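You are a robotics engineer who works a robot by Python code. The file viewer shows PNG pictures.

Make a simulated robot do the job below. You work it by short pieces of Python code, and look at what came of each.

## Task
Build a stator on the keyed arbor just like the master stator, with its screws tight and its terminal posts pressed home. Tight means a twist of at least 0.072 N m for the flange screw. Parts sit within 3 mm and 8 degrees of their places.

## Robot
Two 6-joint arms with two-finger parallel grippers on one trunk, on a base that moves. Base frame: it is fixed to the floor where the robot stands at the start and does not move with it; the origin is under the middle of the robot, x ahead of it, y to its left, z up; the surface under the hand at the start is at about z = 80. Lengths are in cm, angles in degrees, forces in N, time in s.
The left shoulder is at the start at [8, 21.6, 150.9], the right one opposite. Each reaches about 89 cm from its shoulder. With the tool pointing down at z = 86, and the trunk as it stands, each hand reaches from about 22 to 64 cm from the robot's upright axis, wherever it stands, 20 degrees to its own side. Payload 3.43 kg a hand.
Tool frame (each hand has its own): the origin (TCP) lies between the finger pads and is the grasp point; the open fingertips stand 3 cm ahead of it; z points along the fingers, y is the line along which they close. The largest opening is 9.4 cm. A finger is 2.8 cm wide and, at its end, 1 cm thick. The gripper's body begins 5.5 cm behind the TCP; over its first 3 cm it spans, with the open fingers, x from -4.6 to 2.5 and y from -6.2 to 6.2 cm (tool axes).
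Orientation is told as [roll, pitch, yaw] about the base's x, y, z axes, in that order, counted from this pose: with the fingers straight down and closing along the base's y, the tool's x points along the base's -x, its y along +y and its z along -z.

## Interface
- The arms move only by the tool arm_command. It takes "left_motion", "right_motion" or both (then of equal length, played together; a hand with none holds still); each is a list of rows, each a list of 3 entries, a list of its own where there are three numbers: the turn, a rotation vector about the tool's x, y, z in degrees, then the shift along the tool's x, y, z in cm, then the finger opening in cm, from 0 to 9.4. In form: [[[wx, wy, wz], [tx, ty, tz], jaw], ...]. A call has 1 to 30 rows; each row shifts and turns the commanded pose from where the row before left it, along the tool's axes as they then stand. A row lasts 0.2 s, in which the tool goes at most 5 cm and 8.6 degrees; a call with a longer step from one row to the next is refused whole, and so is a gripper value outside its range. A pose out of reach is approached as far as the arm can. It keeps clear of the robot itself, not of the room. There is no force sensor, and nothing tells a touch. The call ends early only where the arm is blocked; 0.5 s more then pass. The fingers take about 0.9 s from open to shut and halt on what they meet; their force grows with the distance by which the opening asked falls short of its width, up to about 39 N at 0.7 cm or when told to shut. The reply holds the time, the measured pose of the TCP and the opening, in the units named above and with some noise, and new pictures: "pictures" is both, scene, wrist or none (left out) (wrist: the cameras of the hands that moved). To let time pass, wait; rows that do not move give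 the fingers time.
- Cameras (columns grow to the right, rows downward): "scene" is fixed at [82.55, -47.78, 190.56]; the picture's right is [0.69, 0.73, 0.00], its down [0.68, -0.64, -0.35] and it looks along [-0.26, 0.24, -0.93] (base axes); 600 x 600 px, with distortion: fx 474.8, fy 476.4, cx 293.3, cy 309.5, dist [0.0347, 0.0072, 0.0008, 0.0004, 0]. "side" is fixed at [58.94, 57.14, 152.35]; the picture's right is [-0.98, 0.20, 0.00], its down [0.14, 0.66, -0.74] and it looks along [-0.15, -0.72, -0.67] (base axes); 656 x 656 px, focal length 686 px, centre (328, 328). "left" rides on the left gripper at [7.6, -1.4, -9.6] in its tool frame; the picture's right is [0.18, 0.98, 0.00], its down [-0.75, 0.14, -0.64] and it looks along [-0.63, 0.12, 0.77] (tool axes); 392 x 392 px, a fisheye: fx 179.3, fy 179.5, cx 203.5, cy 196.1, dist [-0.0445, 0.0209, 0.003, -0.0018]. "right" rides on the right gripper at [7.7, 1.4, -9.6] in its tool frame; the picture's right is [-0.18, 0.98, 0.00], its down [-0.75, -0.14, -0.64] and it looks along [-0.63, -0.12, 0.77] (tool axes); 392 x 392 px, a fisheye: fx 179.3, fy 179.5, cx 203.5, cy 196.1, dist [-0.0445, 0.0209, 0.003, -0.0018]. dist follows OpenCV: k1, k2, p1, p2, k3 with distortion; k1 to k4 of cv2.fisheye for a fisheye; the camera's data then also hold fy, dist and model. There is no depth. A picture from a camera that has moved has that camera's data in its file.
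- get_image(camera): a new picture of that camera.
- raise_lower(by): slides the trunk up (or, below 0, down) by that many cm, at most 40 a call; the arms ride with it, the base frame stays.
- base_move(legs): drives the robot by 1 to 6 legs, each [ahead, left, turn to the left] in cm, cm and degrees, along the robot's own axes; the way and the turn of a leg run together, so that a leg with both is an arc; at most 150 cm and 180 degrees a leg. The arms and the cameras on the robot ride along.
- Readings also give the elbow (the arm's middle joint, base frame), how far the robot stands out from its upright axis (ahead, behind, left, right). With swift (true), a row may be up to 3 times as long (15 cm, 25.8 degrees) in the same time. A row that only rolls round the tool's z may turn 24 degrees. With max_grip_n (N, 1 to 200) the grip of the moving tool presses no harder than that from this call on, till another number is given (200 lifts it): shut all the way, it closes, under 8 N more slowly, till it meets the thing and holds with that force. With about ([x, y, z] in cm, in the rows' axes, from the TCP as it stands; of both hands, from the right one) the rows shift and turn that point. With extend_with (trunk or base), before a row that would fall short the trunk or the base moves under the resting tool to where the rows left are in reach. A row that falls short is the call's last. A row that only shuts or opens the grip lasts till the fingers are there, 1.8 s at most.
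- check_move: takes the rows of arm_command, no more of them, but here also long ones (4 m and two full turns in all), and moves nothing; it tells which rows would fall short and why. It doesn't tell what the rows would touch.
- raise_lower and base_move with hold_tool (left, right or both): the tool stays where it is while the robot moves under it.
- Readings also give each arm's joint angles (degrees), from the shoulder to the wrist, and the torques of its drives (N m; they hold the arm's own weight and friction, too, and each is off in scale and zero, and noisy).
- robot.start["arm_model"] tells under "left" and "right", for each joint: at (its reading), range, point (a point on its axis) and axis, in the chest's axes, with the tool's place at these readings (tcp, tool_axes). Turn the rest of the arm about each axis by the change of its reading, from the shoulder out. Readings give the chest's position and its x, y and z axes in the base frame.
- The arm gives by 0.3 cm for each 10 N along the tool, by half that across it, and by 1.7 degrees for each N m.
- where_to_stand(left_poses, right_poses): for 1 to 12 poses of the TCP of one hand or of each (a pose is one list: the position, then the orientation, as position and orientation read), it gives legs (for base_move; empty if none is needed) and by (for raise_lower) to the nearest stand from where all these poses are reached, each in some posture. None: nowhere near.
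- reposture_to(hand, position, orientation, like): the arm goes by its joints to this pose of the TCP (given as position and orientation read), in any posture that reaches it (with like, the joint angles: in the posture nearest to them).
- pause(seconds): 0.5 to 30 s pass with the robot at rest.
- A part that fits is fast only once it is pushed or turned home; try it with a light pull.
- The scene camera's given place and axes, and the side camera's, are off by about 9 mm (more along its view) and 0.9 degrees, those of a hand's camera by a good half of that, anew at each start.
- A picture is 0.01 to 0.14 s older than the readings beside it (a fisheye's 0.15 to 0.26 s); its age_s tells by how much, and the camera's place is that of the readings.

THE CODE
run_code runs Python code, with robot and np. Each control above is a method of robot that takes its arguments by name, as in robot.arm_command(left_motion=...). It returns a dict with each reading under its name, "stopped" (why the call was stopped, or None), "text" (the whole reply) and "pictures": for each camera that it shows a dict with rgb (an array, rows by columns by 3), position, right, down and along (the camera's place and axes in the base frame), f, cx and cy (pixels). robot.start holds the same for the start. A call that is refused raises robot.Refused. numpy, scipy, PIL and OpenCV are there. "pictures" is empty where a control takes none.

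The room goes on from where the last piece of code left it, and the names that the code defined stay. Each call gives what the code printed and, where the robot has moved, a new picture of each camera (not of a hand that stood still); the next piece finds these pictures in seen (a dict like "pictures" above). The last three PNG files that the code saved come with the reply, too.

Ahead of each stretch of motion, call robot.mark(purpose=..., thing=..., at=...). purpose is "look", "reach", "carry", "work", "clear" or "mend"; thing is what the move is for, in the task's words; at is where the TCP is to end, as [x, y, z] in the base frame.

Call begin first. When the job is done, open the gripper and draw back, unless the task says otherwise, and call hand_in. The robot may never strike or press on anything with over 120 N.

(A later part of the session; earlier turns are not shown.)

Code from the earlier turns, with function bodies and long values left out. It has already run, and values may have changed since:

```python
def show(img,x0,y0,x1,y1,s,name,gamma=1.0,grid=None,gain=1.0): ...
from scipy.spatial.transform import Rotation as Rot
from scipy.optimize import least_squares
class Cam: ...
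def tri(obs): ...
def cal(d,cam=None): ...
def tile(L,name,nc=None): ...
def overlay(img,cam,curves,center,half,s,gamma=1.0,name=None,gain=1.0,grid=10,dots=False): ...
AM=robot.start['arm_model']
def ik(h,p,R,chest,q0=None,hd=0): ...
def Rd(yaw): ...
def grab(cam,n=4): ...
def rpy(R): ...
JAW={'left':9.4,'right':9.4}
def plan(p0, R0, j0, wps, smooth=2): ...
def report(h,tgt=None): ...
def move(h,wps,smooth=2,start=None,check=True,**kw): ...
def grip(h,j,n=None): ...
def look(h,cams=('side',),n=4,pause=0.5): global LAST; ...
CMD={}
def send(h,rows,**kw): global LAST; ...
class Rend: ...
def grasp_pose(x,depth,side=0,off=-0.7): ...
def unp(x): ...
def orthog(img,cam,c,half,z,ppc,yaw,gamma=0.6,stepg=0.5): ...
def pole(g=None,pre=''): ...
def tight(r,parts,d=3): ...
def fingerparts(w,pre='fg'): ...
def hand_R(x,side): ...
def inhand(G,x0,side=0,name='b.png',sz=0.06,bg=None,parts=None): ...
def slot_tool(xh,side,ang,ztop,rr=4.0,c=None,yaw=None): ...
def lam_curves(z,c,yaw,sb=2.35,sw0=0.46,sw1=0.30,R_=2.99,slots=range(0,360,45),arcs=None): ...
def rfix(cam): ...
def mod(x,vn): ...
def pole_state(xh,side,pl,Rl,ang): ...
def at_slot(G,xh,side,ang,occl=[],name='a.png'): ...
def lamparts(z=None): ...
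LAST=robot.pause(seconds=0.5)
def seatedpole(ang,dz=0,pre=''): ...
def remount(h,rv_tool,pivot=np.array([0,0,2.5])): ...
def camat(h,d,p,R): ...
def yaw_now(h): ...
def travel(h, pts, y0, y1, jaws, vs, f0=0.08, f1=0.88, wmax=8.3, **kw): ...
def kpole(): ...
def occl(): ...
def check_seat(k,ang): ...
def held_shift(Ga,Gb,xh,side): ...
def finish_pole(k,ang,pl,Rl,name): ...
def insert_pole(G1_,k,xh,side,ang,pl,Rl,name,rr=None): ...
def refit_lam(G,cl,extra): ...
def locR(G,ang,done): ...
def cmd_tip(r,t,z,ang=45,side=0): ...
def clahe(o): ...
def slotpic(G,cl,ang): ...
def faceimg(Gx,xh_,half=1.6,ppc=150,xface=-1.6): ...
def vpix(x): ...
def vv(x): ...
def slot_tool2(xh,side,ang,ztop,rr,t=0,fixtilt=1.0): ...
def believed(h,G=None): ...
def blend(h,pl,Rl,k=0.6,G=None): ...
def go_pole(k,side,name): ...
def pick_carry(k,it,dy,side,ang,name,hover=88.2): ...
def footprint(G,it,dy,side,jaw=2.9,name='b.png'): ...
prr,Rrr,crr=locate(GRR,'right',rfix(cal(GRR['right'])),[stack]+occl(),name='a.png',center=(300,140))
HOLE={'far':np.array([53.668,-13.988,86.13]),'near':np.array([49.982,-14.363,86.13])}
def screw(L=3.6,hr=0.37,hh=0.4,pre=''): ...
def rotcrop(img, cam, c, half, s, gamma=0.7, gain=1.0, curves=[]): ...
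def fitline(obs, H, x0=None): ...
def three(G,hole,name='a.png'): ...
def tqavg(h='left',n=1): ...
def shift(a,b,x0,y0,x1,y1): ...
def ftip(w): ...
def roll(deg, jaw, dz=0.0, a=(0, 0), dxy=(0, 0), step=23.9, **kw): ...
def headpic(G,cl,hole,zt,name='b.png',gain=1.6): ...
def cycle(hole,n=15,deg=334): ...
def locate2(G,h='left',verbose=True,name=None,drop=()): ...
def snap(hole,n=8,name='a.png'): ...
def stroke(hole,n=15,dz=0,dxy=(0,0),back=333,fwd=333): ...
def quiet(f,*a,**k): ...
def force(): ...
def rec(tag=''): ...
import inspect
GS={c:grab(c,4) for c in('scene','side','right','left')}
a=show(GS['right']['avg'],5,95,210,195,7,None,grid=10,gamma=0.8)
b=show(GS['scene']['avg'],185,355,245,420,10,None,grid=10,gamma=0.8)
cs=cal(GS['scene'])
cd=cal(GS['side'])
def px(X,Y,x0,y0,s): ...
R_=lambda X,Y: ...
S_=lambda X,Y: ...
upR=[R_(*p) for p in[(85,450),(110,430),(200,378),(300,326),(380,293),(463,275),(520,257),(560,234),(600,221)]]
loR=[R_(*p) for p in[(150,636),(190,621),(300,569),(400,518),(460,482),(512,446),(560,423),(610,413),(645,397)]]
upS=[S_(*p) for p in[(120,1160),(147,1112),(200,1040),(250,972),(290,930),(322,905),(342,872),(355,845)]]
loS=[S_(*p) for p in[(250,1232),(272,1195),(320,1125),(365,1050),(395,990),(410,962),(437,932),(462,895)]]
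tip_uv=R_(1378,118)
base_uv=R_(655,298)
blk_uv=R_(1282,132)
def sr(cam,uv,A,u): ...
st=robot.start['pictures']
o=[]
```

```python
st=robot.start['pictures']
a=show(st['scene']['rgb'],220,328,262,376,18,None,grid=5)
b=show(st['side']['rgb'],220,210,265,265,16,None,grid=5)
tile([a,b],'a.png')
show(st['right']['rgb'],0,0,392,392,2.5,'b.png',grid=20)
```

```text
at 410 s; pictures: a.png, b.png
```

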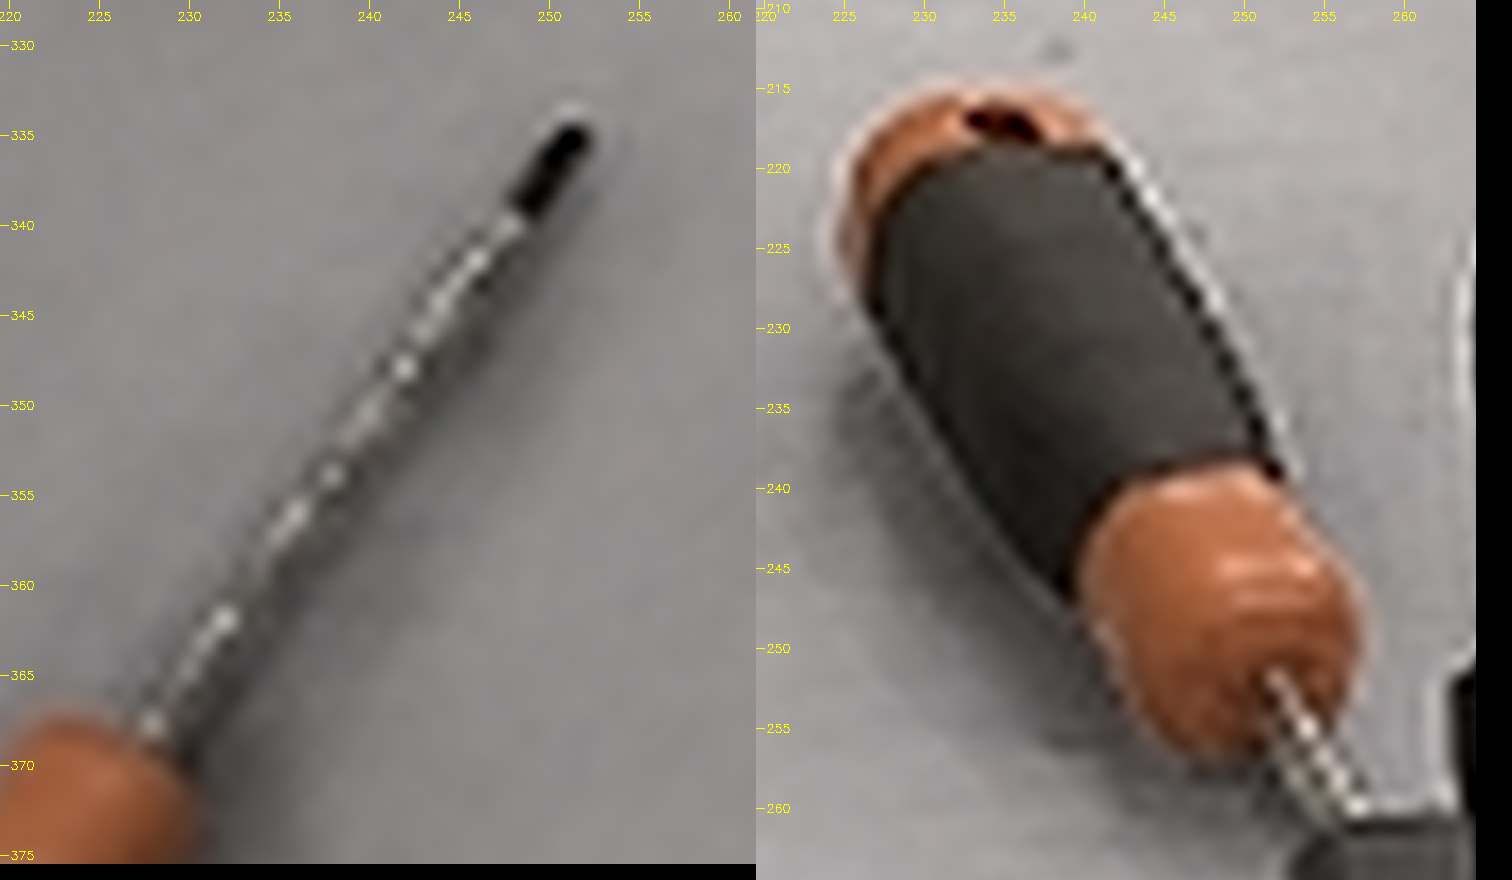

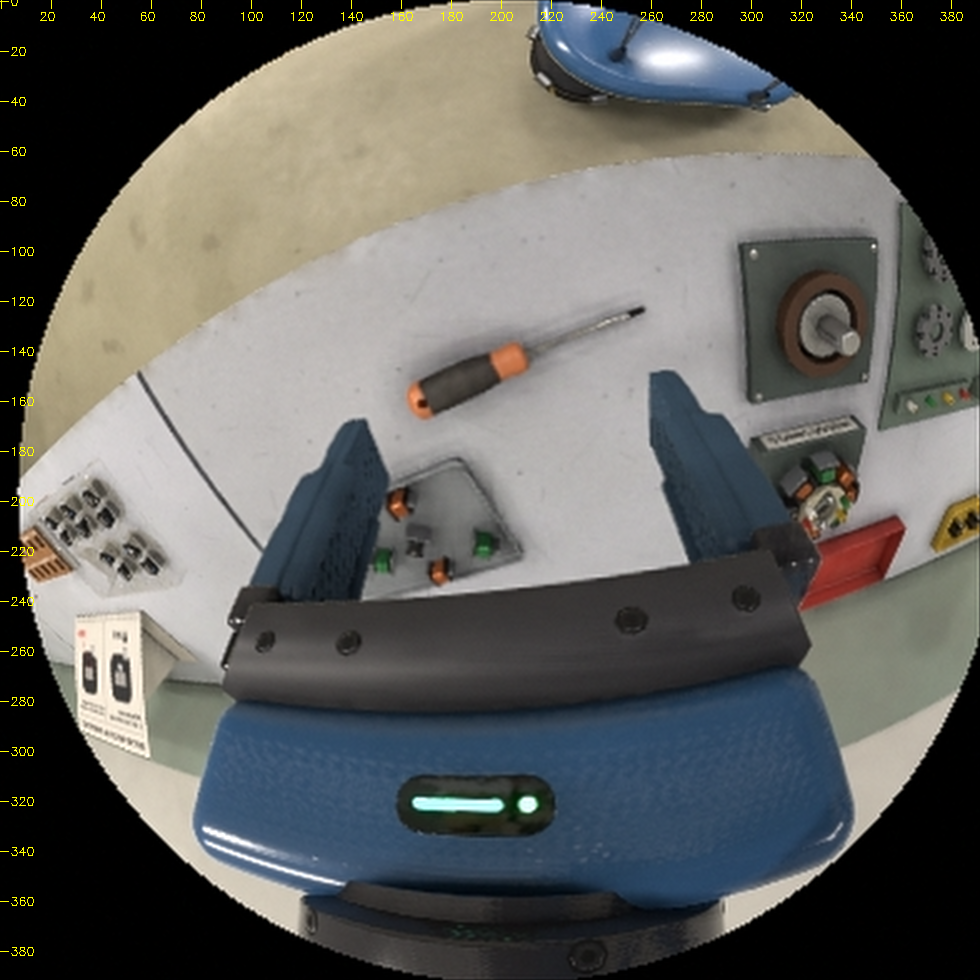

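```python
cs0=cal(st['scene'],'scene'); cd0=cal(st['side'],'side')
print('tip',tri([(crr,tip_uv),(cs0,np.array([252.1,334.2]))]))
print('blk',tri([(crr,blk_uv),(cs0,np.array([248.5,339.3]))]))
print('root',tri([(crr,R_(640,303)),(cd0,np.array([251.8,252.3]))]))
print('hole',tri([(crr,R_(113,547)),(cd0,np.array([234.9,217.2])),(cs,S_(175,1155))]))
# lathe fit
sk=np.array([-1.2,-0.4,1.6,3.6,5.0,6.3,7.2,7.9,8.5])
def res(x):
    A=np.array([x[0],-49.35,x[1]]); B=np.array([x[2],-31.0,x[3]]); u=(B-A)/np.linalg.norm(B-A); r=[]
    for cam,L in[(crr,upR+loR),(cs,upS+loS)]:
        for p in L:
            s,rr=sr(cam,p,A,u); r.append((abs(rr)-np.interp(s,sk,x[4:]))*(1 if cam is crr else .6))
    for cam,p in[(crr,tip_uv),(crr,blk_uv),(crr,base_uv),(cs0,(252.1,334.2)),(cs0,(248.5,339.3)),(cd0,(251.8,252.3)),(cd0,(256,259.5))]: r.append(sr(cam,p,A,u)[1]*(1 if cam is crr else .6))
    return np.array(r)
r=least_squares(res,np.r_[54.9,81.75,50.3,81.2,np.full(9,1.4)]); print(r.x.round(2),r.fun.round(2))
ch=np.array([12.41,-29.64,150.8])
for nm in('near','far'):
    for z in(101,102,103,104,105):
        q,e=ik('left',np.r_[HOLE[nm],z],Rd(100),ch,[-24,0,0,98,0,-97,100],hd=12); print(nm,z,q.round(0),round(e,2))
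```

```text
tip (array([ 50.323, -30.831,  80.717]), array([-0.018,  0.006,  0.013, -0.042]))
blk (array([ 50.646, -32.232,  80.774]), array([-0.146,  0.03 ,  0.16 , -0.325]))
root (array([ 52.757, -41.01 ,  81.192]), array([ 0.078, -0.349, -0.633, -0.197]))
hole (array([ 54.533, -49.396,  83.197]), array([-0.037,  0.065,  0.128,  0.081,  0.028,  0.026]))
[54.79 81.73 50.33 80.74  1.49  1.62  1.62  1.6   1.5   1.22  1.19  1.32  1.24] [-0.02 -0.05 -0.04 -0.02  0.01  0.03 -0.   -0.01 -0.01  0.02 -0.02  0.   -0.02 -0.03 -0.01 -0.03 -0.02 -0.02 -0.    0.05  0.03  0.05  0.05 -0.01  0.03  0.04
  0.07  0.03  0.02 -0.02 -0.02 -0.    0.05  0.03 -0.03 -0.01 -0.01 -0.02 -0.02  0.03  0.01]
Traceback (most recent call last):
  File "code166", line 19, in <module>
    q,e=ik('left',np.r_[HOLE[nm],z],Rd(100),ch,[-24,0,0,98,0,-97,100],hd=12); print(nm,z,q.round(0),round(e,2))
        ~~^^^^^^^^^^^^^^^^^^^^^^^^^^^^^^^^^^^^^^^^^^^^^^^^^^^^^^^^^^^^^^^^^^
  File "code16", line 21, in ik
    pc=Rz(-hd)@(np.array(p)-chest); Rc=Rz(-hd)@R
                ~~~~~~~~~~~^~~~~~
ValueError: operands could not be broadcast together with shapes (4,) (3,)
at 410 s; pictures: none, as the robot has not moved
```

```python
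DA=np.array([54.79,-49.35,81.73]); DB=np.array([50.33,-31.0,80.74]); DU=(DB-DA)/np.linalg.norm(DB-DA); print(DU,np.degrees(np.arctan2(DU[1],DU[0])),(np.array([50.323,-30.831,80.717])-DA)@DU)
PROF=np.array([(-1.65,0.3),(-1.55,1.0),(-1.2,1.45),(-0.4,1.62),(1.6,1.62),(3.6,1.6),(5.0,1.5),(6.3,1.22),(7.2,1.19),(7.9,1.32),(8.5,1.24),(8.75,0.9),(8.76,0.23),(18.7,0.23),(19.05,0.04)])
print(HOLE)
for nm in('near','far'):
    for z in(101,102,103,104,105,106):
        q,e=ik('left',np.r_[HOLE[nm][:2],z],Rd(100),ch,[-24,0,0,98,0,-97,100],hd=12); print('L',nm,z,q.round(0),round(e,2))
        q,e=ik('right',np.r_[HOLE[nm][:2],z],Rd(100),ch,[-24,0,0,98,0,-97,-50],hd=12); print('   R',nm,z,q.round(0),round(e,2))
```

```text
[-0.236  0.97  -0.052] 103.66094896944075 19.07701021025867
{'far': array([ 53.668, -13.988,  86.13 ]), 'near': array([ 49.982, -14.363,  86.13 ])}
L near 101 [ -24.    0.    0.  109.    0. -109.  112.] 0.0
   R near 101 [ -42.   12.    0.   94.    0. -106.  -46.] 0.0
L near 102 [ -24.    1.    0.  110.    0. -111.  112.] 0.0
   R near 102 [ -42.   13.    0.   95.    0. -108.  -46.] 0.0
L near 103 [ -24.    1.    0.  112.    0. -113.  112.] 0.0
   R near 103 [ -42.   13.    0.   97.    0. -110.  -46.] 0.0
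L near 104 [ -24.    1.    0.  113.    0. -115.  112.] 0.0
   R near 104 [ -42.   13.    0.   98.    0. -111.  -46.] 0.0
L near 105 [ -24.    1.    0.  115.    0. -115.  112.] 0.41
   R near 105 [ -42.   14.    0.   99.    0. -113.  -46.] 0.0
L near 106 [ -24.    1.    0.  116.    0. -115.  112.] 0.97
   R near 106 [ -42.   14.    0.  100.    0. -115.  -46.] 0.0
L far 101 [ -23.    6.    0.  102.    0. -108.  111.] 0.0
   R far 101 [ -38.   16.    0.   88.    0. -105.  -50.] 0.0
L far 102 [ -23.    6.    0.  104.    0. -110.  111.] 0.0
   R far 102 [ -38.   17.    0.   89.    0. -106.  -50.] 0.0
L far 103 [ -23.    6.    0.  105.    0. -112.  111.] 0.0
   R far 103 [ -38.   17.    0.   91.    0. -108.  -50.] 0.0
L far 104 [ -23.    7.    0.  107.    0. -113.  111.] 0.0
   R far 104 [ -38.   17.    0.   92.    0. -110.  -50.] 0.0
L far 105 [ -23.    7.    0.  108.    0. -115.  111.] 0.05
   R far 105 [ -38.   18.    0.   94.    0. -111.  -50.] 0.0
L far 106 [ -23.    7.    0.  109.    0. -115.  111.] 0.63
   R far 106 [ -38.   18.    0.   95.    0. -113.  -50.] 0.0
at 410 s; pictures: none, as the robot has not moved
```

```python
def frame(x,z):
    x=np.array(x,float); z=np.array(z,float); x/=np.linalg.norm(x); z=z-x*(z@x); z/=np.linalg.norm(z); return np.array([x,np.cross(z,x),z]).T
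SG=7.5; OFFZ=1.45
RP=frame(DU,[0,0,-1]); PP=DA+SG*DU-RP[:,2]*OFFZ; print('pick',PP,rpy(RP),'low corner',(PP+RP@[1.4,0,3])[2])
az=lambda a:np.array([np.cos(np.radians(a)),np.sin(np.radians(a)),0])
HO=np.array([51.8,-21.5]); ZT=87.0
def hopose(A,ho=HO,zt=ZT):
    R=frame([0,0,-1],az(A)); return np.r_[ho,zt+19.05-SG]-R[:,2]*OFFZ,R
for A in(70,85,100):
    ph,Rh=hopose(A); print('A',A,ph,rpy(Rh))
    rv=Rot.from_matrix(Rh@RP.T).as_rotvec(); print(' geo angle',np.degrees(np.linalg.norm(rv)),rv/np.linalg.norm(rv))
    q=np.array([-2,0,0,90,0,-90,90.]); W0=PP-20.5*RP[:,2]+[0,0,6]; W1=ph-20.5*Rh[:,2]-4*az(A)
    for s in np.linspace(0,1,7):
        R=Rot.from_rotvec(rv*s).as_matrix()@RP; W=W0+(W1-W0)*s; p=W+20.5*R[:,2]
        q,e=ik('right',p,R,ch,q,hd=12); print('  ',round(s,2),p.round(1),q.round(0),round(e,2),'tip',(p+R@[11.55,0,OFFZ]).round(1),'end',(p+R@[-9.15,0,OFFZ]).round(1))
    print('   final',ik('right',ph,Rh,ch,q,hd=12))
print(ik('left',np.r_[HO,ZT+16.65],Rd(85),ch,[-24,0,0,98,0,-97,100],hd=12))
```

```text
pick [ 53.003 -41.998  82.785] [  0.     -3.001 -76.339] low corner 79.71618561922172
solution.py:74: UserWarning: Gimbal lock detected. Setting third angle to zero since it is not possible to uniquely determine all angles.
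A 70 [ 51.304 -22.863  98.55 ] [ 70. -90.   0.]
 geo angle 155.7521010561561 [-0.039 -0.703  0.71 ]
   0.0 [ 53.  -42.   88.8] [ -4. -10.   0.  97.  -3. -87.  93.] 0.0 tip [ 50.3 -30.9  86.7] end [ 55.2 -51.   87.8]
   0.17 [ 58.  -42.   88.2] [ -3. -12.   0.  96.  -6. -65.  75.] 0.0 tip [ 52.8 -32.2  84.6] end [ 63.  -49.8  88.5]
   0.33 [ 61.7 -40.   89.5] [ -3. -14.   0.  94.  -2. -43.  55.] 0.0 tip [ 55.1 -32.2  83.9] end [ 68.5 -45.8  91.9]
   0.5 [ 63.1 -36.6  92.1] [ -2. -16.   0.  92.  22. -24.  16.] 0.0 tip [ 56.5 -31.1  84.2] end [ 70.3 -40.   96.8]
   0.67 [ 61.5 -32.6  95.1] [ -1. -17.   0.  90.  79. -24. -57.] 0.0 tip [ 56.3 -29.2  85.2] end [ 67.5 -33.8 102. ]
   0.83 [ 56.9 -28.9  97.5] [  1. -19.   0.  87. 102. -42. -97.] 0.0 tip [ 54.3 -27.   86.3] end [ 60.6 -28.4 106. ]
   1.0 [ 49.9 -26.6  98.6] [   2.  -20.    0.   84.  104.  -63. -119.] 0.0 tip [ 50.4 -25.3  87. ] end [ 50.4 -25.3 107.7]
   final (array([  -7.495,  -16.31 ,    0.   ,   81.978,  108.751,  -54.587, -120.35 ]), np.float64(7.036325528276462e-11))
A 85 [ 51.674 -22.944  98.55 ] [ 85. -90.   0.]
 geo angle 166.49220660674982 [ 0.052 -0.691  0.721]
   0.0 [ 53.  -42.   88.8] [ -4. -10.   0.  97.  -3. -87.  93.] 0.0 tip [ 50.3 -30.9  86.7] end [ 55.2 -51.   87.8]
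   0.17 [ 59.3 -41.2  88.2] [ -2. -10.   0.  94.  -3. -64.  72.] 0.0 tip [ 53.8 -31.5  85.1] end [ 64.6 -48.9  88.3]
   0.33 [ 63.8 -38.4  89.8] [ -0. -11.   0.  91.   8. -42.  44.] 0.0 tip [ 56.6 -30.9  84.7] end [ 71.  -43.9  91.9]
   0.5 [ 65.3 -34.5  92.7] [  1. -11.   0.  88.  43. -30.  -6.] 0.0 tip [ 58.  -29.3  85.3] end [ 72.9 -37.3  97.2]
   0.67 [ 63.4 -30.5  95.8] [  4. -11.   0.  85.  82. -39. -60.] 0.0 tip [ 57.6 -27.5  86.3] end [ 69.7 -31.1 102.6]
   0.83 [ 58.4 -27.7  98.1] [  6. -11.   0.  81.  94. -59. -91.] 0.0 tip [ 55.2 -26.   87. ] end [ 62.  -26.7 106.6]
   1.0 [ 51.3 -26.9  98.6] [   8.  -10.    0.   77.   94.  -82. -114.] 0.0 tip [ 51.5 -25.5  87. ] end [ 51.5 -25.5 107.7]
   final (array([  -0.743,   -8.841,    0.   ,   75.663,   97.179,  -73.737, -114.188]), np.float64(6.964919150528583e-12))
A 100 [ 52.052 -22.928  98.55 ] [100. -90.   0.]
 geo angle 177.34463427103717 [ 0.141 -0.674  0.725]
   0.0 [ 53.  -42.   88.8] [ -4. -10.   0.  97.  -3. -87.  93.] 0.0 tip [ 50.3 -30.9  86.7] end [ 55.2 -51.   87.8]
   0.17 [ 60.5 -40.1  88.3] [ -2.  -8.   0.  93.   0. -63.  69.] 0.0 tip [ 54.7 -30.4  85.6] end [ 66.  -47.6  88.1]
   0.33 [ 65.6 -36.3  90.2] [  0.  -7.   0.  88.  18. -43.  35.] 0.0 tip [ 57.8 -28.9  85.6] end [ 73.2 -41.2  91.9]
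   0.5 [ 67.1 -31.7  93.5] [  2.  -6.   0.  83.  55. -37. -17.] 0.0 tip [ 59.1 -26.9  86.5] end [ 75.1 -33.9  97.6]
   0.67 [ 64.9 -27.8  96.8] [  4.  -4.   0.  78.  83. -51. -61.] 0.0 tip [ 58.3 -25.3  87.5] end [ 71.3 -27.7 103.4]
   0.83 [ 59.6 -26.   98.8] [  6.  -2.   0.  72.  91. -73. -89.] 0.0 tip [ 55.9 -24.6  87.8] end [ 63.  -24.5 107.3]
   1.0 [ 52.7 -26.9  98.6] [   8.    1.    0.   66.   87.  -96. -114.] 0.0 tip [ 52.5 -25.4  87. ] end [ 52.5 -25.4 107.7]
   final (array([   1.113,    0.206,    0.   ,   66.298,   90.36 ,  -89.195, -113.481]), np.float64(7.589015184628957e-12))
(array([ -34.052,    7.164,    0.   ,  105.492,    0.008, -112.668,  107.055]), np.float64(1.469210491468371e-14))
at 410 s; pictures: none, as the robot has not moved
```

```python
def upd(h,rows):
    JAW[h]=rows[-1][2]; p,R=CMD[h]
    for w,t,j in rows: p=p+R@np.array(t,float); R=R@Rot.from_rotvec(np.radians(w)).as_matrix()
    CMD[h]=(p,R)
def send2(rl,rr,**kw):
    global LAST
    n=max(len(rl),len(rr)); rl=rl+[[[0,0,0],[0,0,0],rl[-1][2]]]*(n-len(rl)); rr=rr+[[[0,0,0],[0,0,0],rr[-1][2]]]*(n-len(rr))
    t=robot.check_move(left_motion=rl[:30],right_motion=rr[:30])['text']
    if 'fall short' in t: print('CHECK:',t); raise RuntimeError('short')
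    for i in range(0,n,30):
        r=robot.arm_command(left_motion=rl[i:i+30],right_motion=rr[i:i+30],**kw); LAST=r
        if r['stopped']: print('STOPPED',r['stopped'],r['text']); raise RuntimeError('stopped')
    upd('left',rl); upd('right',rr); report('left',CMD['left'][0]); report('right',CMD['right'][0])
def rowsof(h,wps,smooth=2): return plan(*CMD[h],JAW[h],wps,smooth)[0]
OFFZ=2.08; AH=90.
PP=DA+SG*DU-RP[:,2]*OFFZ; print(PP)
robot.mark(purpose='clear',thing='flange screw',at=[50.05,-14.3,94.4])
send('left',[[[0,0,0],[0,0,0],1.5]],max_grip_n=20)
z0=LAST['chest position'][2]
LAST=robot.raise_lower(by=5); print(LAST['text'][:200]); print(z0,LAST['chest position'],LAST['trunk travel left (down, up)'])
for h in('left','right'):
    CMD[h]=(CMD[h][0]+[0,0,5],CMD[h][1]); p,R=report(h,CMD[h][0])
```

```text
[ 52.995 -41.966  83.415]
time: 412.2
left_position: [49.74, -14.4, 94.28]
left_orientation: [0.0, 0.0, -51.0]
left_width: 1.45
left_joint angles: [-24.4, -1.3, 0.0, 98.2, 0.0, -97.0, -38.6]
left_joint torques: [-0.01, 7.7, 0.
145.81 [12.5, -29.83, 150.78] [-84.0, 0.0]
t 412.2 left pose [ 49.895 -14.362  94.226] [ -0.12   0.08 -50.88] read [49.74, -14.4, 94.28] [0.0, 0.0, -51.0] w 1.45 err [-0.159 -0.076 -0.104]
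   q [-24.4, -1.3, 0.0, 98.2, 0.0, -97.0, -38.6] tq [-0.01, 7.7, 0.9, 8.15, -0.08, -0.01, 0.02] chest [12.5, -29.83, 150.78]
t 412.2 right pose [ 55.038 -32.451  92.937] [19.93 -0.   20.03] read [54.98, -32.62, 92.91] [19.8, 0.0, 20.1] w 2.67 err [ 0.038  0.049 -0.063]
   q [-4.9, -2.4, 0.0, 95.0, 19.9, -93.4, -2.1] tq [-0.06, 8.66, -0.12, 6.98, 0.06, -0.13, 0.32] chest [12.5, -29.83, 150.78]
at 412 s; pictures: scene, right, left, side
```

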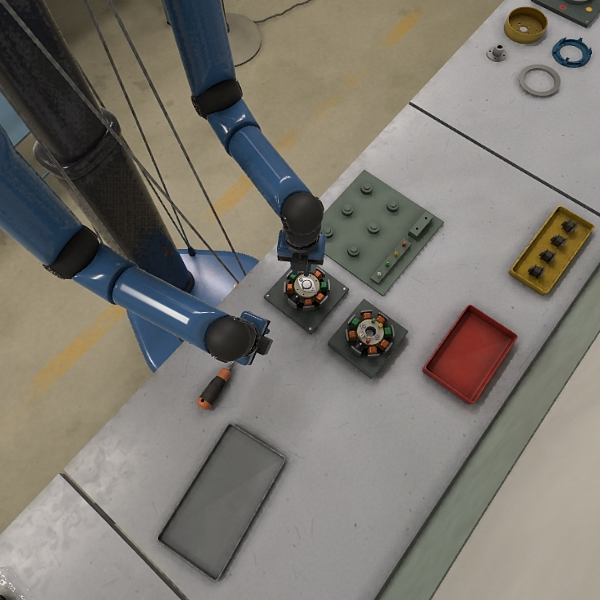

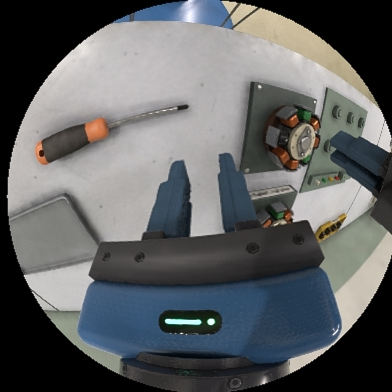

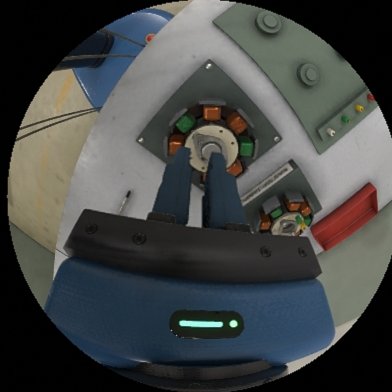

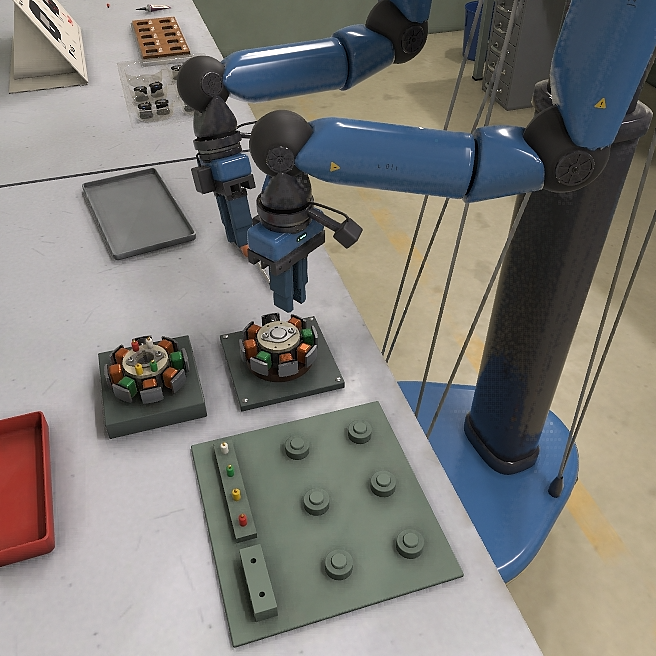

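```python
GB={c:grab(c,6) for c in('side','scene','left','right')}
CMD['left']=(CMD['left'][0]+[-0.15,-0.06,-0.06],CMD['left'][1])
LT=16.65
pl=np.r_[HO,ZT+LT]; pr=PP-RP[:,2]*4.0
robot.mark(purpose='reach',thing='screwdriver',at=PP.tolist())
rl=rowsof('left',[((CMD['left'][0]+pl)/2,Rd(19.5),3.5,3,8.4),(pl,Rd(90),5.6,3,8.4)],smooth=1)
rr=rowsof('right',[(pr,RP,5.2,2,6.0)],smooth=2)
print(len(rl),len(rr)); send2(rl,rr)
G=look('right',('side','scene'),n=6)
def lathe(A,u,cam,prof=None):
    prof=PROF if prof is None else prof; C=A+prof[:,:1]*u; n=np.cross(u,C-cam.pos); n/=np.linalg.norm(n,axis=1)[:,None]
    a=C+n*prof[:,1:]; b=C-n*prof[:,1:]; P=np.r_[a,b[::-1],a[:1]]
    return np.concatenate([np.linspace(p,q,8,endpoint=False) for p,q in zip(P[:-1],P[1:])])
cr=camat('right',G['right'],G['p'],G['R'])
o=[overlay(G['right']['avg'],cr,[lathe(DA,DU,cr),(PP+RP[:,2]*OFFZ)[None]],np.array([196,130]),130,3.2)]
for c,cam in(('side',cd),('scene',cs)): o.append(overlay(G[c]['avg'],cam,[lathe(DA,DU,cam)],PP,52,8))
tile(o,'a.png',2)
```

```text
19 19
t 417.3 left pose [ 51.886 -21.595 103.634] [ 0.04 -0.02 89.95] read [51.76, -21.5, 103.54] [0.0, 0.0, 90.0] w 5.85 err [ 0.086 -0.095 -0.016]
   q [-34.1, 7.0, 0.0, 105.5, -0.1, -112.5, 112.0] tq [0.13, 10.74, 0.69, 7.49, -0.1, 0.19, 0.04] chest [12.45, -29.84, 150.78]
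t 417.3 right pose [ 52.927 -41.868  87.418] [  0.01  -3.24 -76.36] read [52.82, -41.84, 87.42] [0.0, -3.3, -76.3] w 5.16 err [-0.019 -0.105  0.009]
   q [-4.8, -9.3, 0.0, 93.9, -3.3, -84.7, 93.4] tq [-0.19, 7.2, -0.08, 6.59, -0.39, 0.03, 0.27] chest [12.45, -29.84, 150.78]
look t 417.8 right [ 52.937 -41.868  87.428] [  0.01  -3.24 -76.36] w 5.16 tq [-0.22, 6.73, -0.13, 6.76, -0.39, 0.01, 0.27]
at 418 s; pictures: scene, right, left, side, a.png
```

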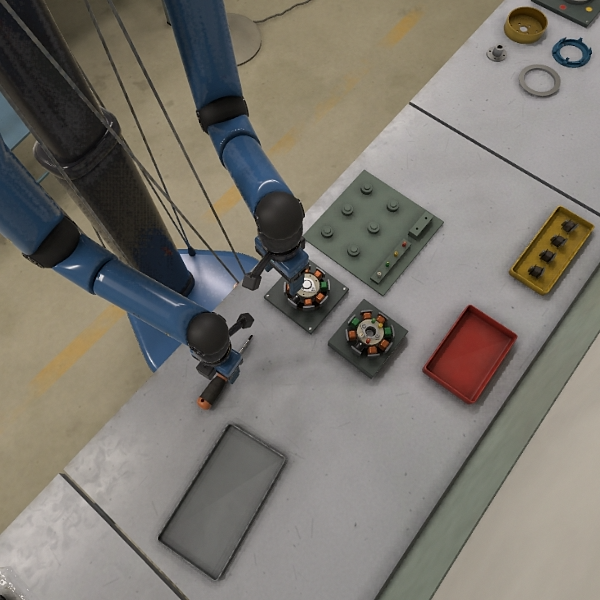

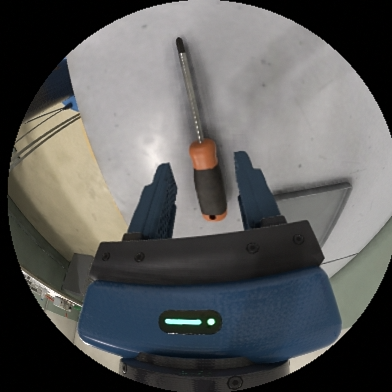

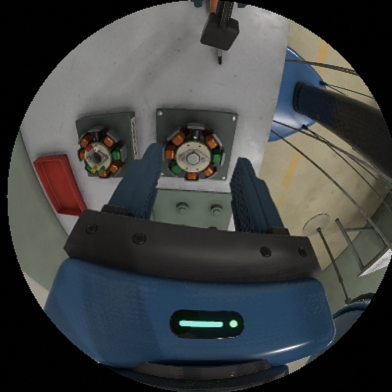

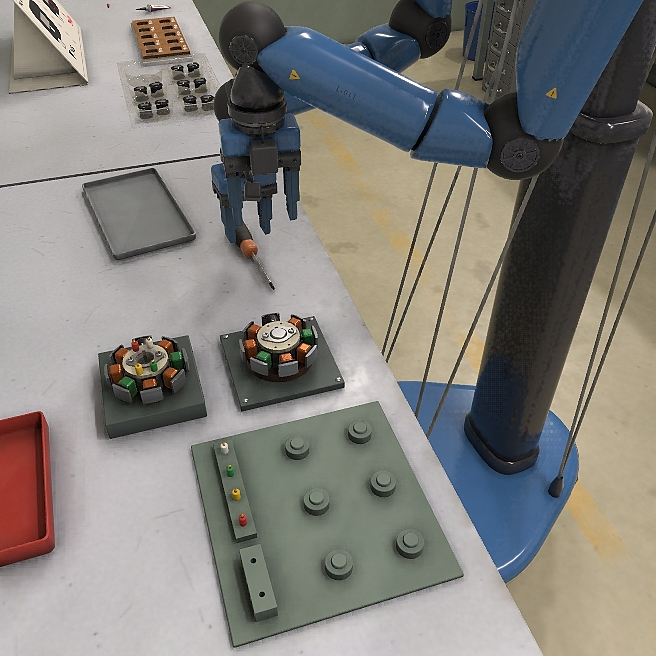

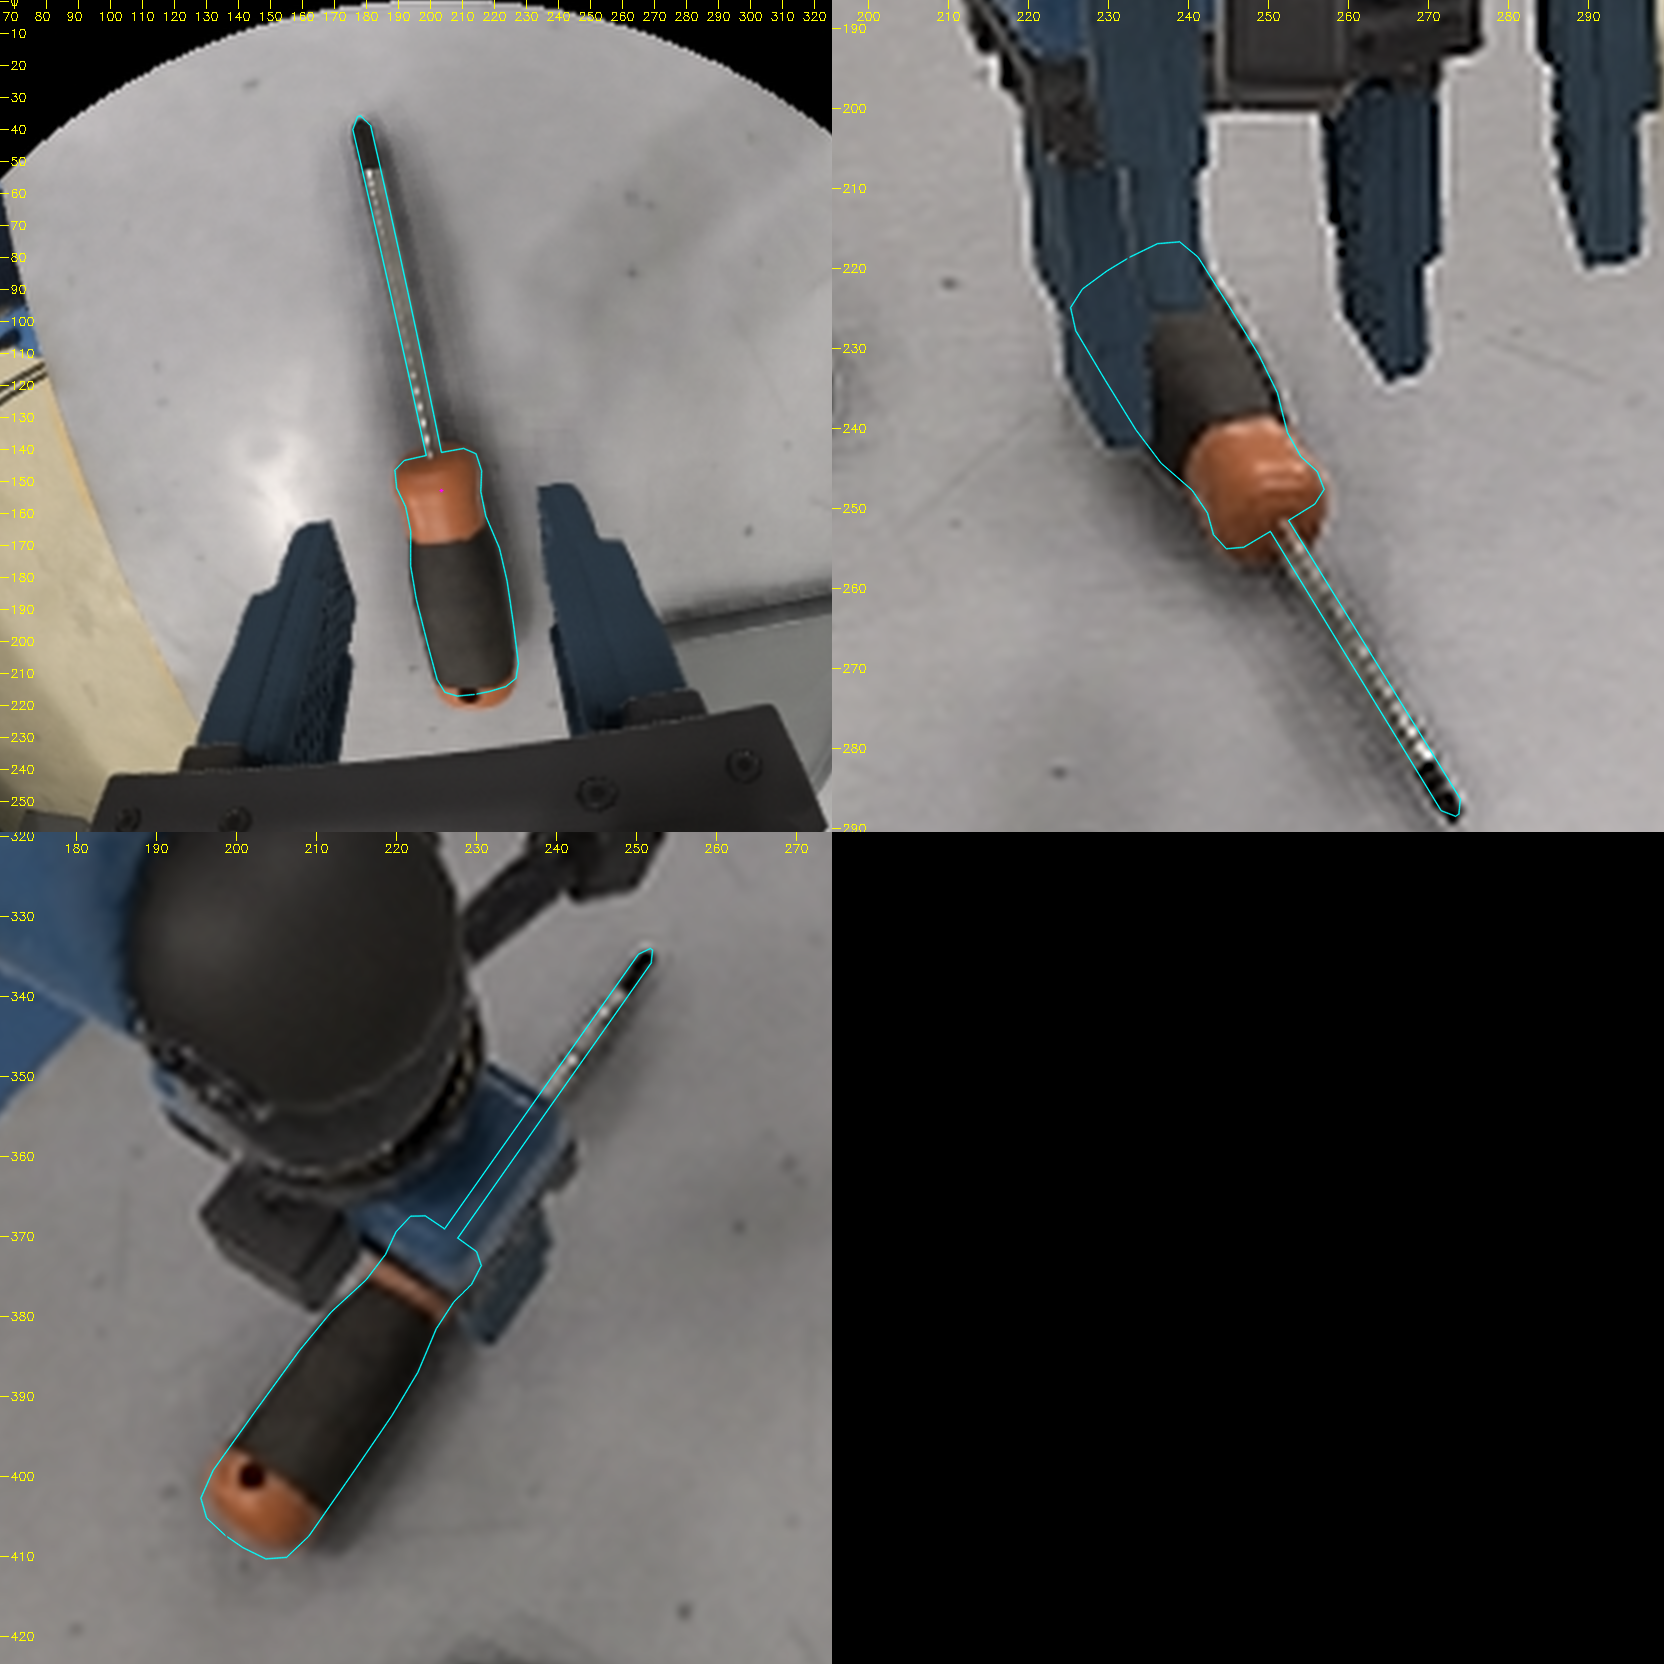

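```python
move('right',[(PP+[0.02,0.05,0.0],RP,4.2,1.5)],smooth=2,start=CMD['right'])
grip('right',0,28)
G=look('right',('side',),n=6,pause=0)
cr=camat('right',G['right'],G['p'],G['R']); GPK=G; PICKCMD=CMD['right']
o=[overlay(G['right']['avg'],cr,[lathe(DA,DU,cr)],np.array([196,120]),120,3.4)]
o.append(overlay(G['side']['avg'],cd,[lathe(DA,DU,cd)],PP,52,8))
tile(o,'a.png',2)
```

```text
t 419.7 right pose [ 53.069 -41.859  83.327] [ -0.07  -3.22 -76.46] read [52.97, -42.01, 83.4] [0.0, -3.3, -76.3] w 4.77 err [ 0.053  0.057 -0.087]
   q [-4.5, -7.4, 0.0, 84.7, -3.4, -77.6, 93.6] tq [-0.24, 7.76, -0.17, 6.44, -0.39, 0.07, 0.24] chest [12.46, -29.84, 150.78]
t 421.2 right pose [ 52.935 -41.954  83.493] [ -0.17  -3.18 -76.3 ] read [52.97, -42.13, 83.49] [-0.2, -3.3, -76.2] w 2.67 
   q [-4.4, -7.4, 0.0, 84.9, -3.4, -77.8, 93.4] tq [-0.24, 7.53, -0.09, 6.33, -0.35, 0.15, 0.28] chest [12.38, -29.82, 150.79]
look t 421.2 right [ 52.935 -41.954  83.493] [ -0.17  -3.18 -76.3 ] w 2.67 tq [-0.24, 7.53, -0.09, 6.33, -0.35, 0.15, 0.28]
at 421 s; pictures: scene, right, left, side, a.png
```

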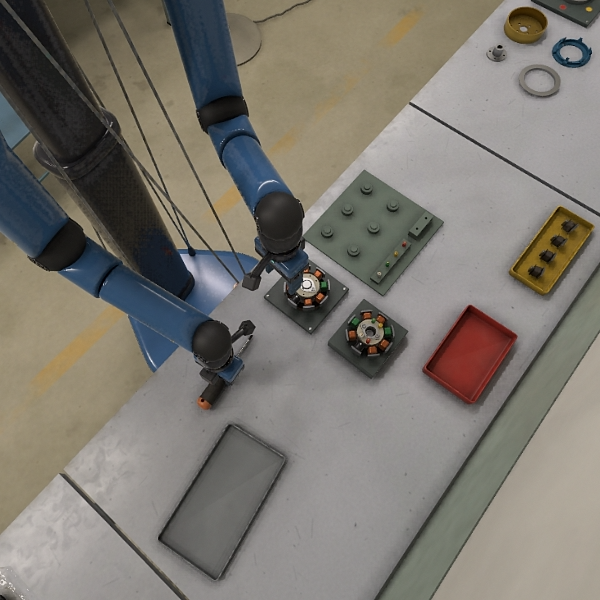

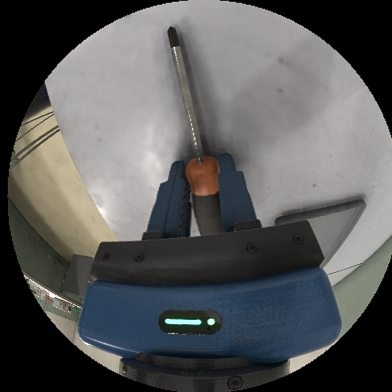

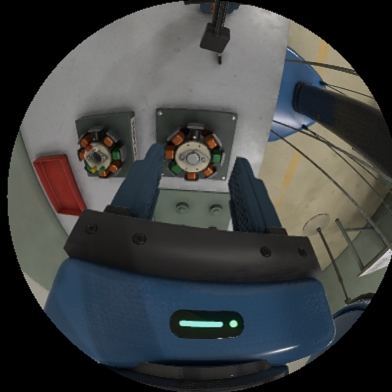

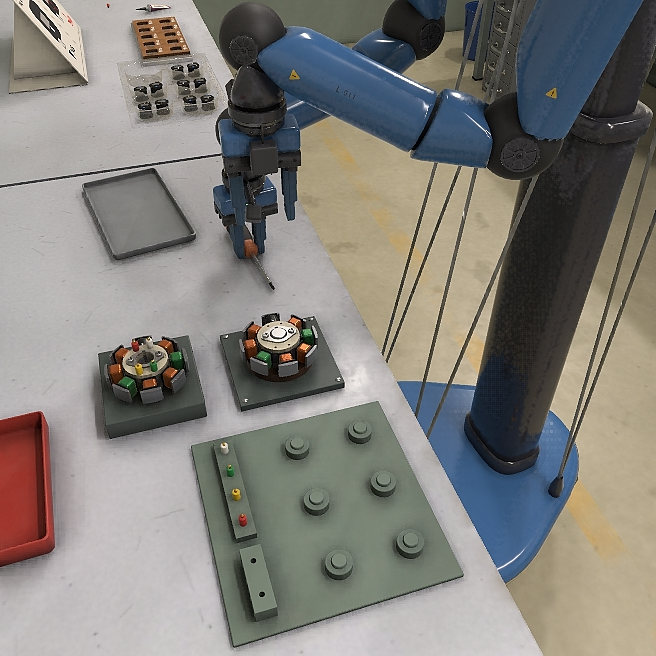

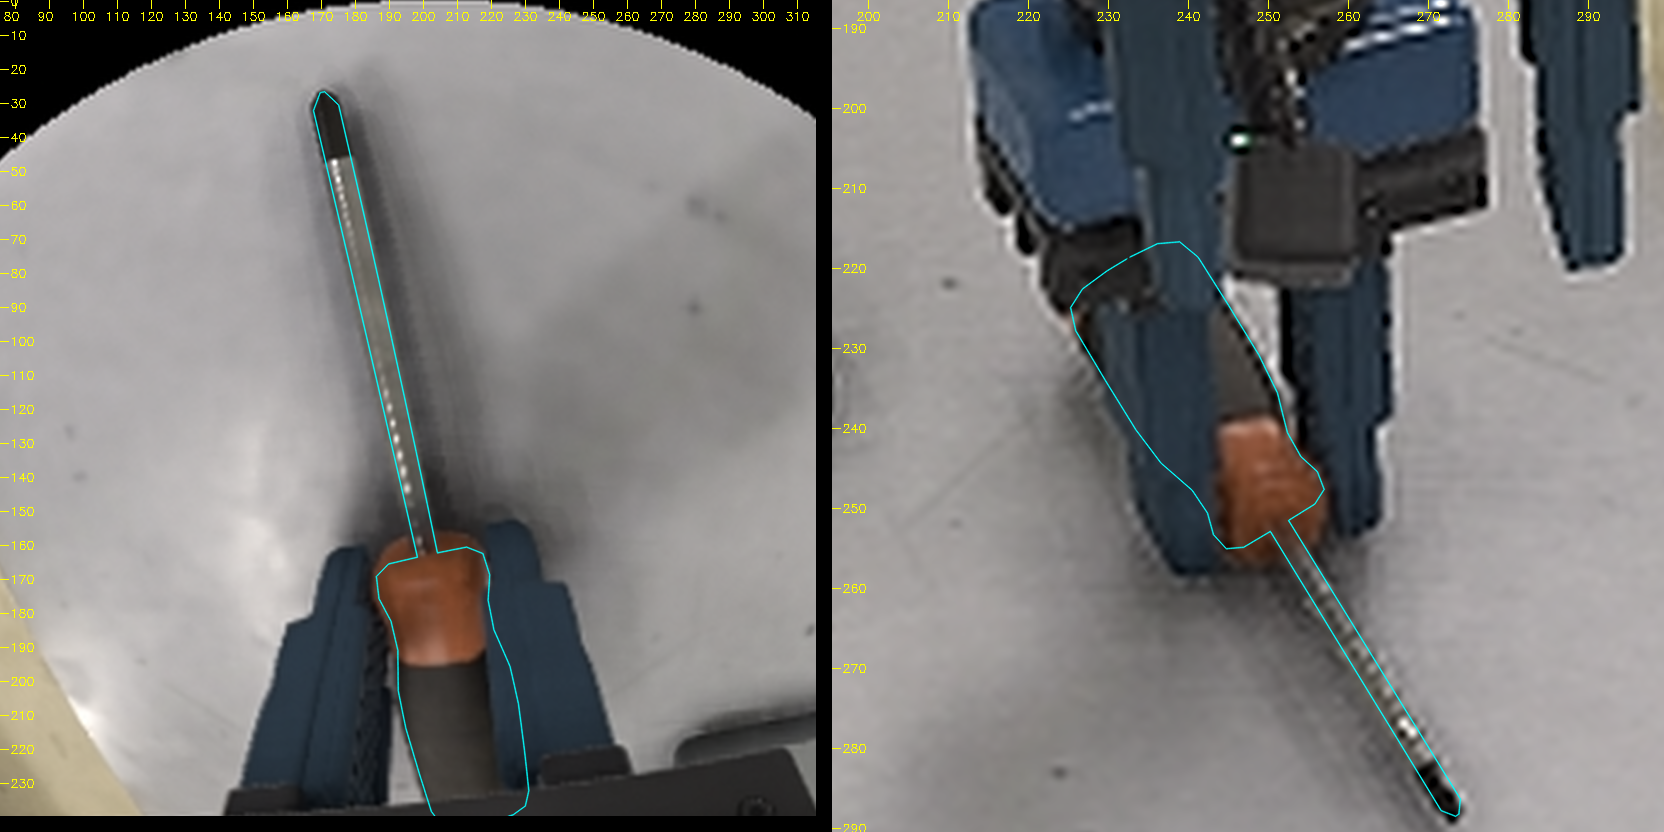

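```python
ph,Rh=hopose(AH); rv=Rot.from_matrix(Rh@RP.T).as_rotvec(); print(ph,np.degrees(np.linalg.norm(rv)),rv)
p0=CMD['right'][0]; W0=p0-20.5*RP[:,2]+[0,0,6]; W1=ph-20.5*Rh[:,2]-5.5*az(AH)
wps=[(p0+[0,0,1.5],RP,0,1.5),(p0+[0,0,4],RP,0,2.5)]; N=21; q=np.array(LAST['right_joint angles']); SW=[]
for s in np.linspace(0,1,N+1)[1:]:
    R=Rot.from_rotvec(rv*s).as_matrix()@RP; W=W0+(W1-W0)*s; p=W+20.5*R[:,2]; wps.append((p,R,0,9,9)); SW.append((p,R))
    q,e=ik('right',p,R,ch,q,hd=12); print(round(s,2),p.round(1),q.round(0),round(e,2),'tip',(p+R@[11.55,0,OFFZ]).round(1),'end',(p+R@[-9.15,0,OFFZ]).round(1))
rr=rowsof('right',wps); print(len(rr),max(np.linalg.norm(r[0]) for r in rr),max(np.linalg.norm(r[1]) for r in rr))
t=robot.check_move(right_motion=rr)['text']; print(t[:600])
```

```text
[ 51.8  -23.58  98.55] 170.10176959860715 [ 0.244 -2.037  2.146]
0.05 [ 55. -42.  89.] [ -3. -10.   0.  97.  -4. -82.  86.] 0.0 tip [ 51.5 -31.1  86.1] end [ 58.3 -50.7  87.6]
0.1 [ 57.  -41.8  88.8] [ -3. -10.   0.  96.  -3. -75.  80.] 0.0 tip [ 52.6 -31.4  85.7] end [ 61.2 -50.1  87.6]
0.14 [ 58.8 -41.4  88.7] [ -2. -10.   0.  95.  -3. -68.  74.] 0.0 tip [ 53.8 -31.4  85.3] end [ 64.  -49.2  87.9]
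0.19 [ 60.5 -40.9  88.9] [ -1. -10.   0.  94.  -1. -61.  67.] 0.0 tip [ 54.8 -31.4  85. ] end [ 66.5 -48.1  88.5]
0.24 [ 62.1 -40.2  89.2] [ -0. -10.   0.  93.   2. -55.  59.] 0.0 tip [ 55.8 -31.3  84.9] end [ 68.8 -46.8  89.4]
0.29 [ 63.4 -39.4  89.7] [  0. -10.   0.  92.   6. -49.  50.] 0.0 tip [ 56.7 -31.1  84.9] end [ 70.6 -45.2  90.5]
0.33 [ 64.4 -38.4  90.4] [  1. -10.   0.  91.  12. -43.  39.] 0.0 tip [ 57.4 -30.8  84.9] end [ 72.2 -43.5  91.8]
0.38 [ 65.2 -37.4  91.1] [  2. -10.   0.  90.  20. -39.  27.] 0.0 tip [ 58.  -30.4  85. ] end [ 73.3 -41.7  93.3]
0.43 [ 65.8 -36.3  91.9] [  3. -10.   0.  89.  31. -35.  12.] 0.0 tip [ 58.5 -30.   85.2] end [ 74.  -39.8  94.8]
0.48 [ 66.  -35.2  92.8] [  4. -10.   0.  88.  42. -34.  -4.] 0.0 tip [ 58.8 -29.5  85.5] end [ 74.2 -37.9  96.5]
0.52 [ 65.9 -34.1  93.7] [  5. -10.   0.  87.  55. -35. -20.] 0.0 tip [ 58.9 -29.   85.8] end [ 74.  -36.   98.1]
0.57 [ 65.6 -33.   94.6] [  5.  -9.   0.  86.  66. -37. -36.] 0.0 tip [ 58.9 -28.6  86.1] end [ 73.3 -34.2  99.8]
0.62 [ 64.9 -32.   95.5] [  6.  -9.   0.  85.  75. -41. -49.] 0.0 tip [ 58.6 -28.1  86.4] end [ 72.2 -32.5 101.4]
0.67 [ 64.  -31.1  96.3] [  7.  -9.   0.  83.  81. -46. -61.] 0.0 tip [ 58.3 -27.7  86.7] end [ 70.7 -30.9 102.9]
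0.71 [ 62.8 -30.3  97.1] [  8.  -9.   0.  82.  86. -52. -70.] 0.0 tip [ 57.7 -27.3  86.9] end [ 68.8 -29.5 104.3]
0.76 [ 61.4 -29.6  97.7] [  9.  -9.   0.  81.  89. -58. -79.] 0.0 tip [ 57.  -27.   87.1] end [ 66.5 -28.4 105.5]
0.81 [ 59.7 -29.1  98.2] [ 10.  -8.   0.  80.  91. -64. -86.] 0.0 tip [ 56.2 -26.8  87.3] end [ 64.  -27.5 106.4]
0.86 [ 57.9 -28.8  98.6] [ 10.  -8.   0.  78.  92. -71. -93.] 0.0 tip [ 55.2 -26.7  87.4] end [ 61.2 -26.9 107.2]
0.9 [ 56.  -28.7  98.8] [  11.   -8.    0.   77.   92.  -78. -100.] 0.0 tip [ 54.2 -26.7  87.3] end [ 58.2 -26.6 107.6]
0.95 [ 53.9 -28.8  98.8] [  12.   -7.    0.   75.   91.  -84. -106.] 0.0 tip [ 53.  -26.8  87.2] end [ 55.  -26.6 107.8]
1.0 [ 51.8 -29.1  98.6] [  13.   -7.    0.   74.   90.  -91. -113.] 0.0 tip [ 51.8 -27.   87. ] end [ 51.8 -27.  107.7]
25 8.100084266600375 2.081402152691517
every row is in reach
at 421 s; pictures: scene, side
```

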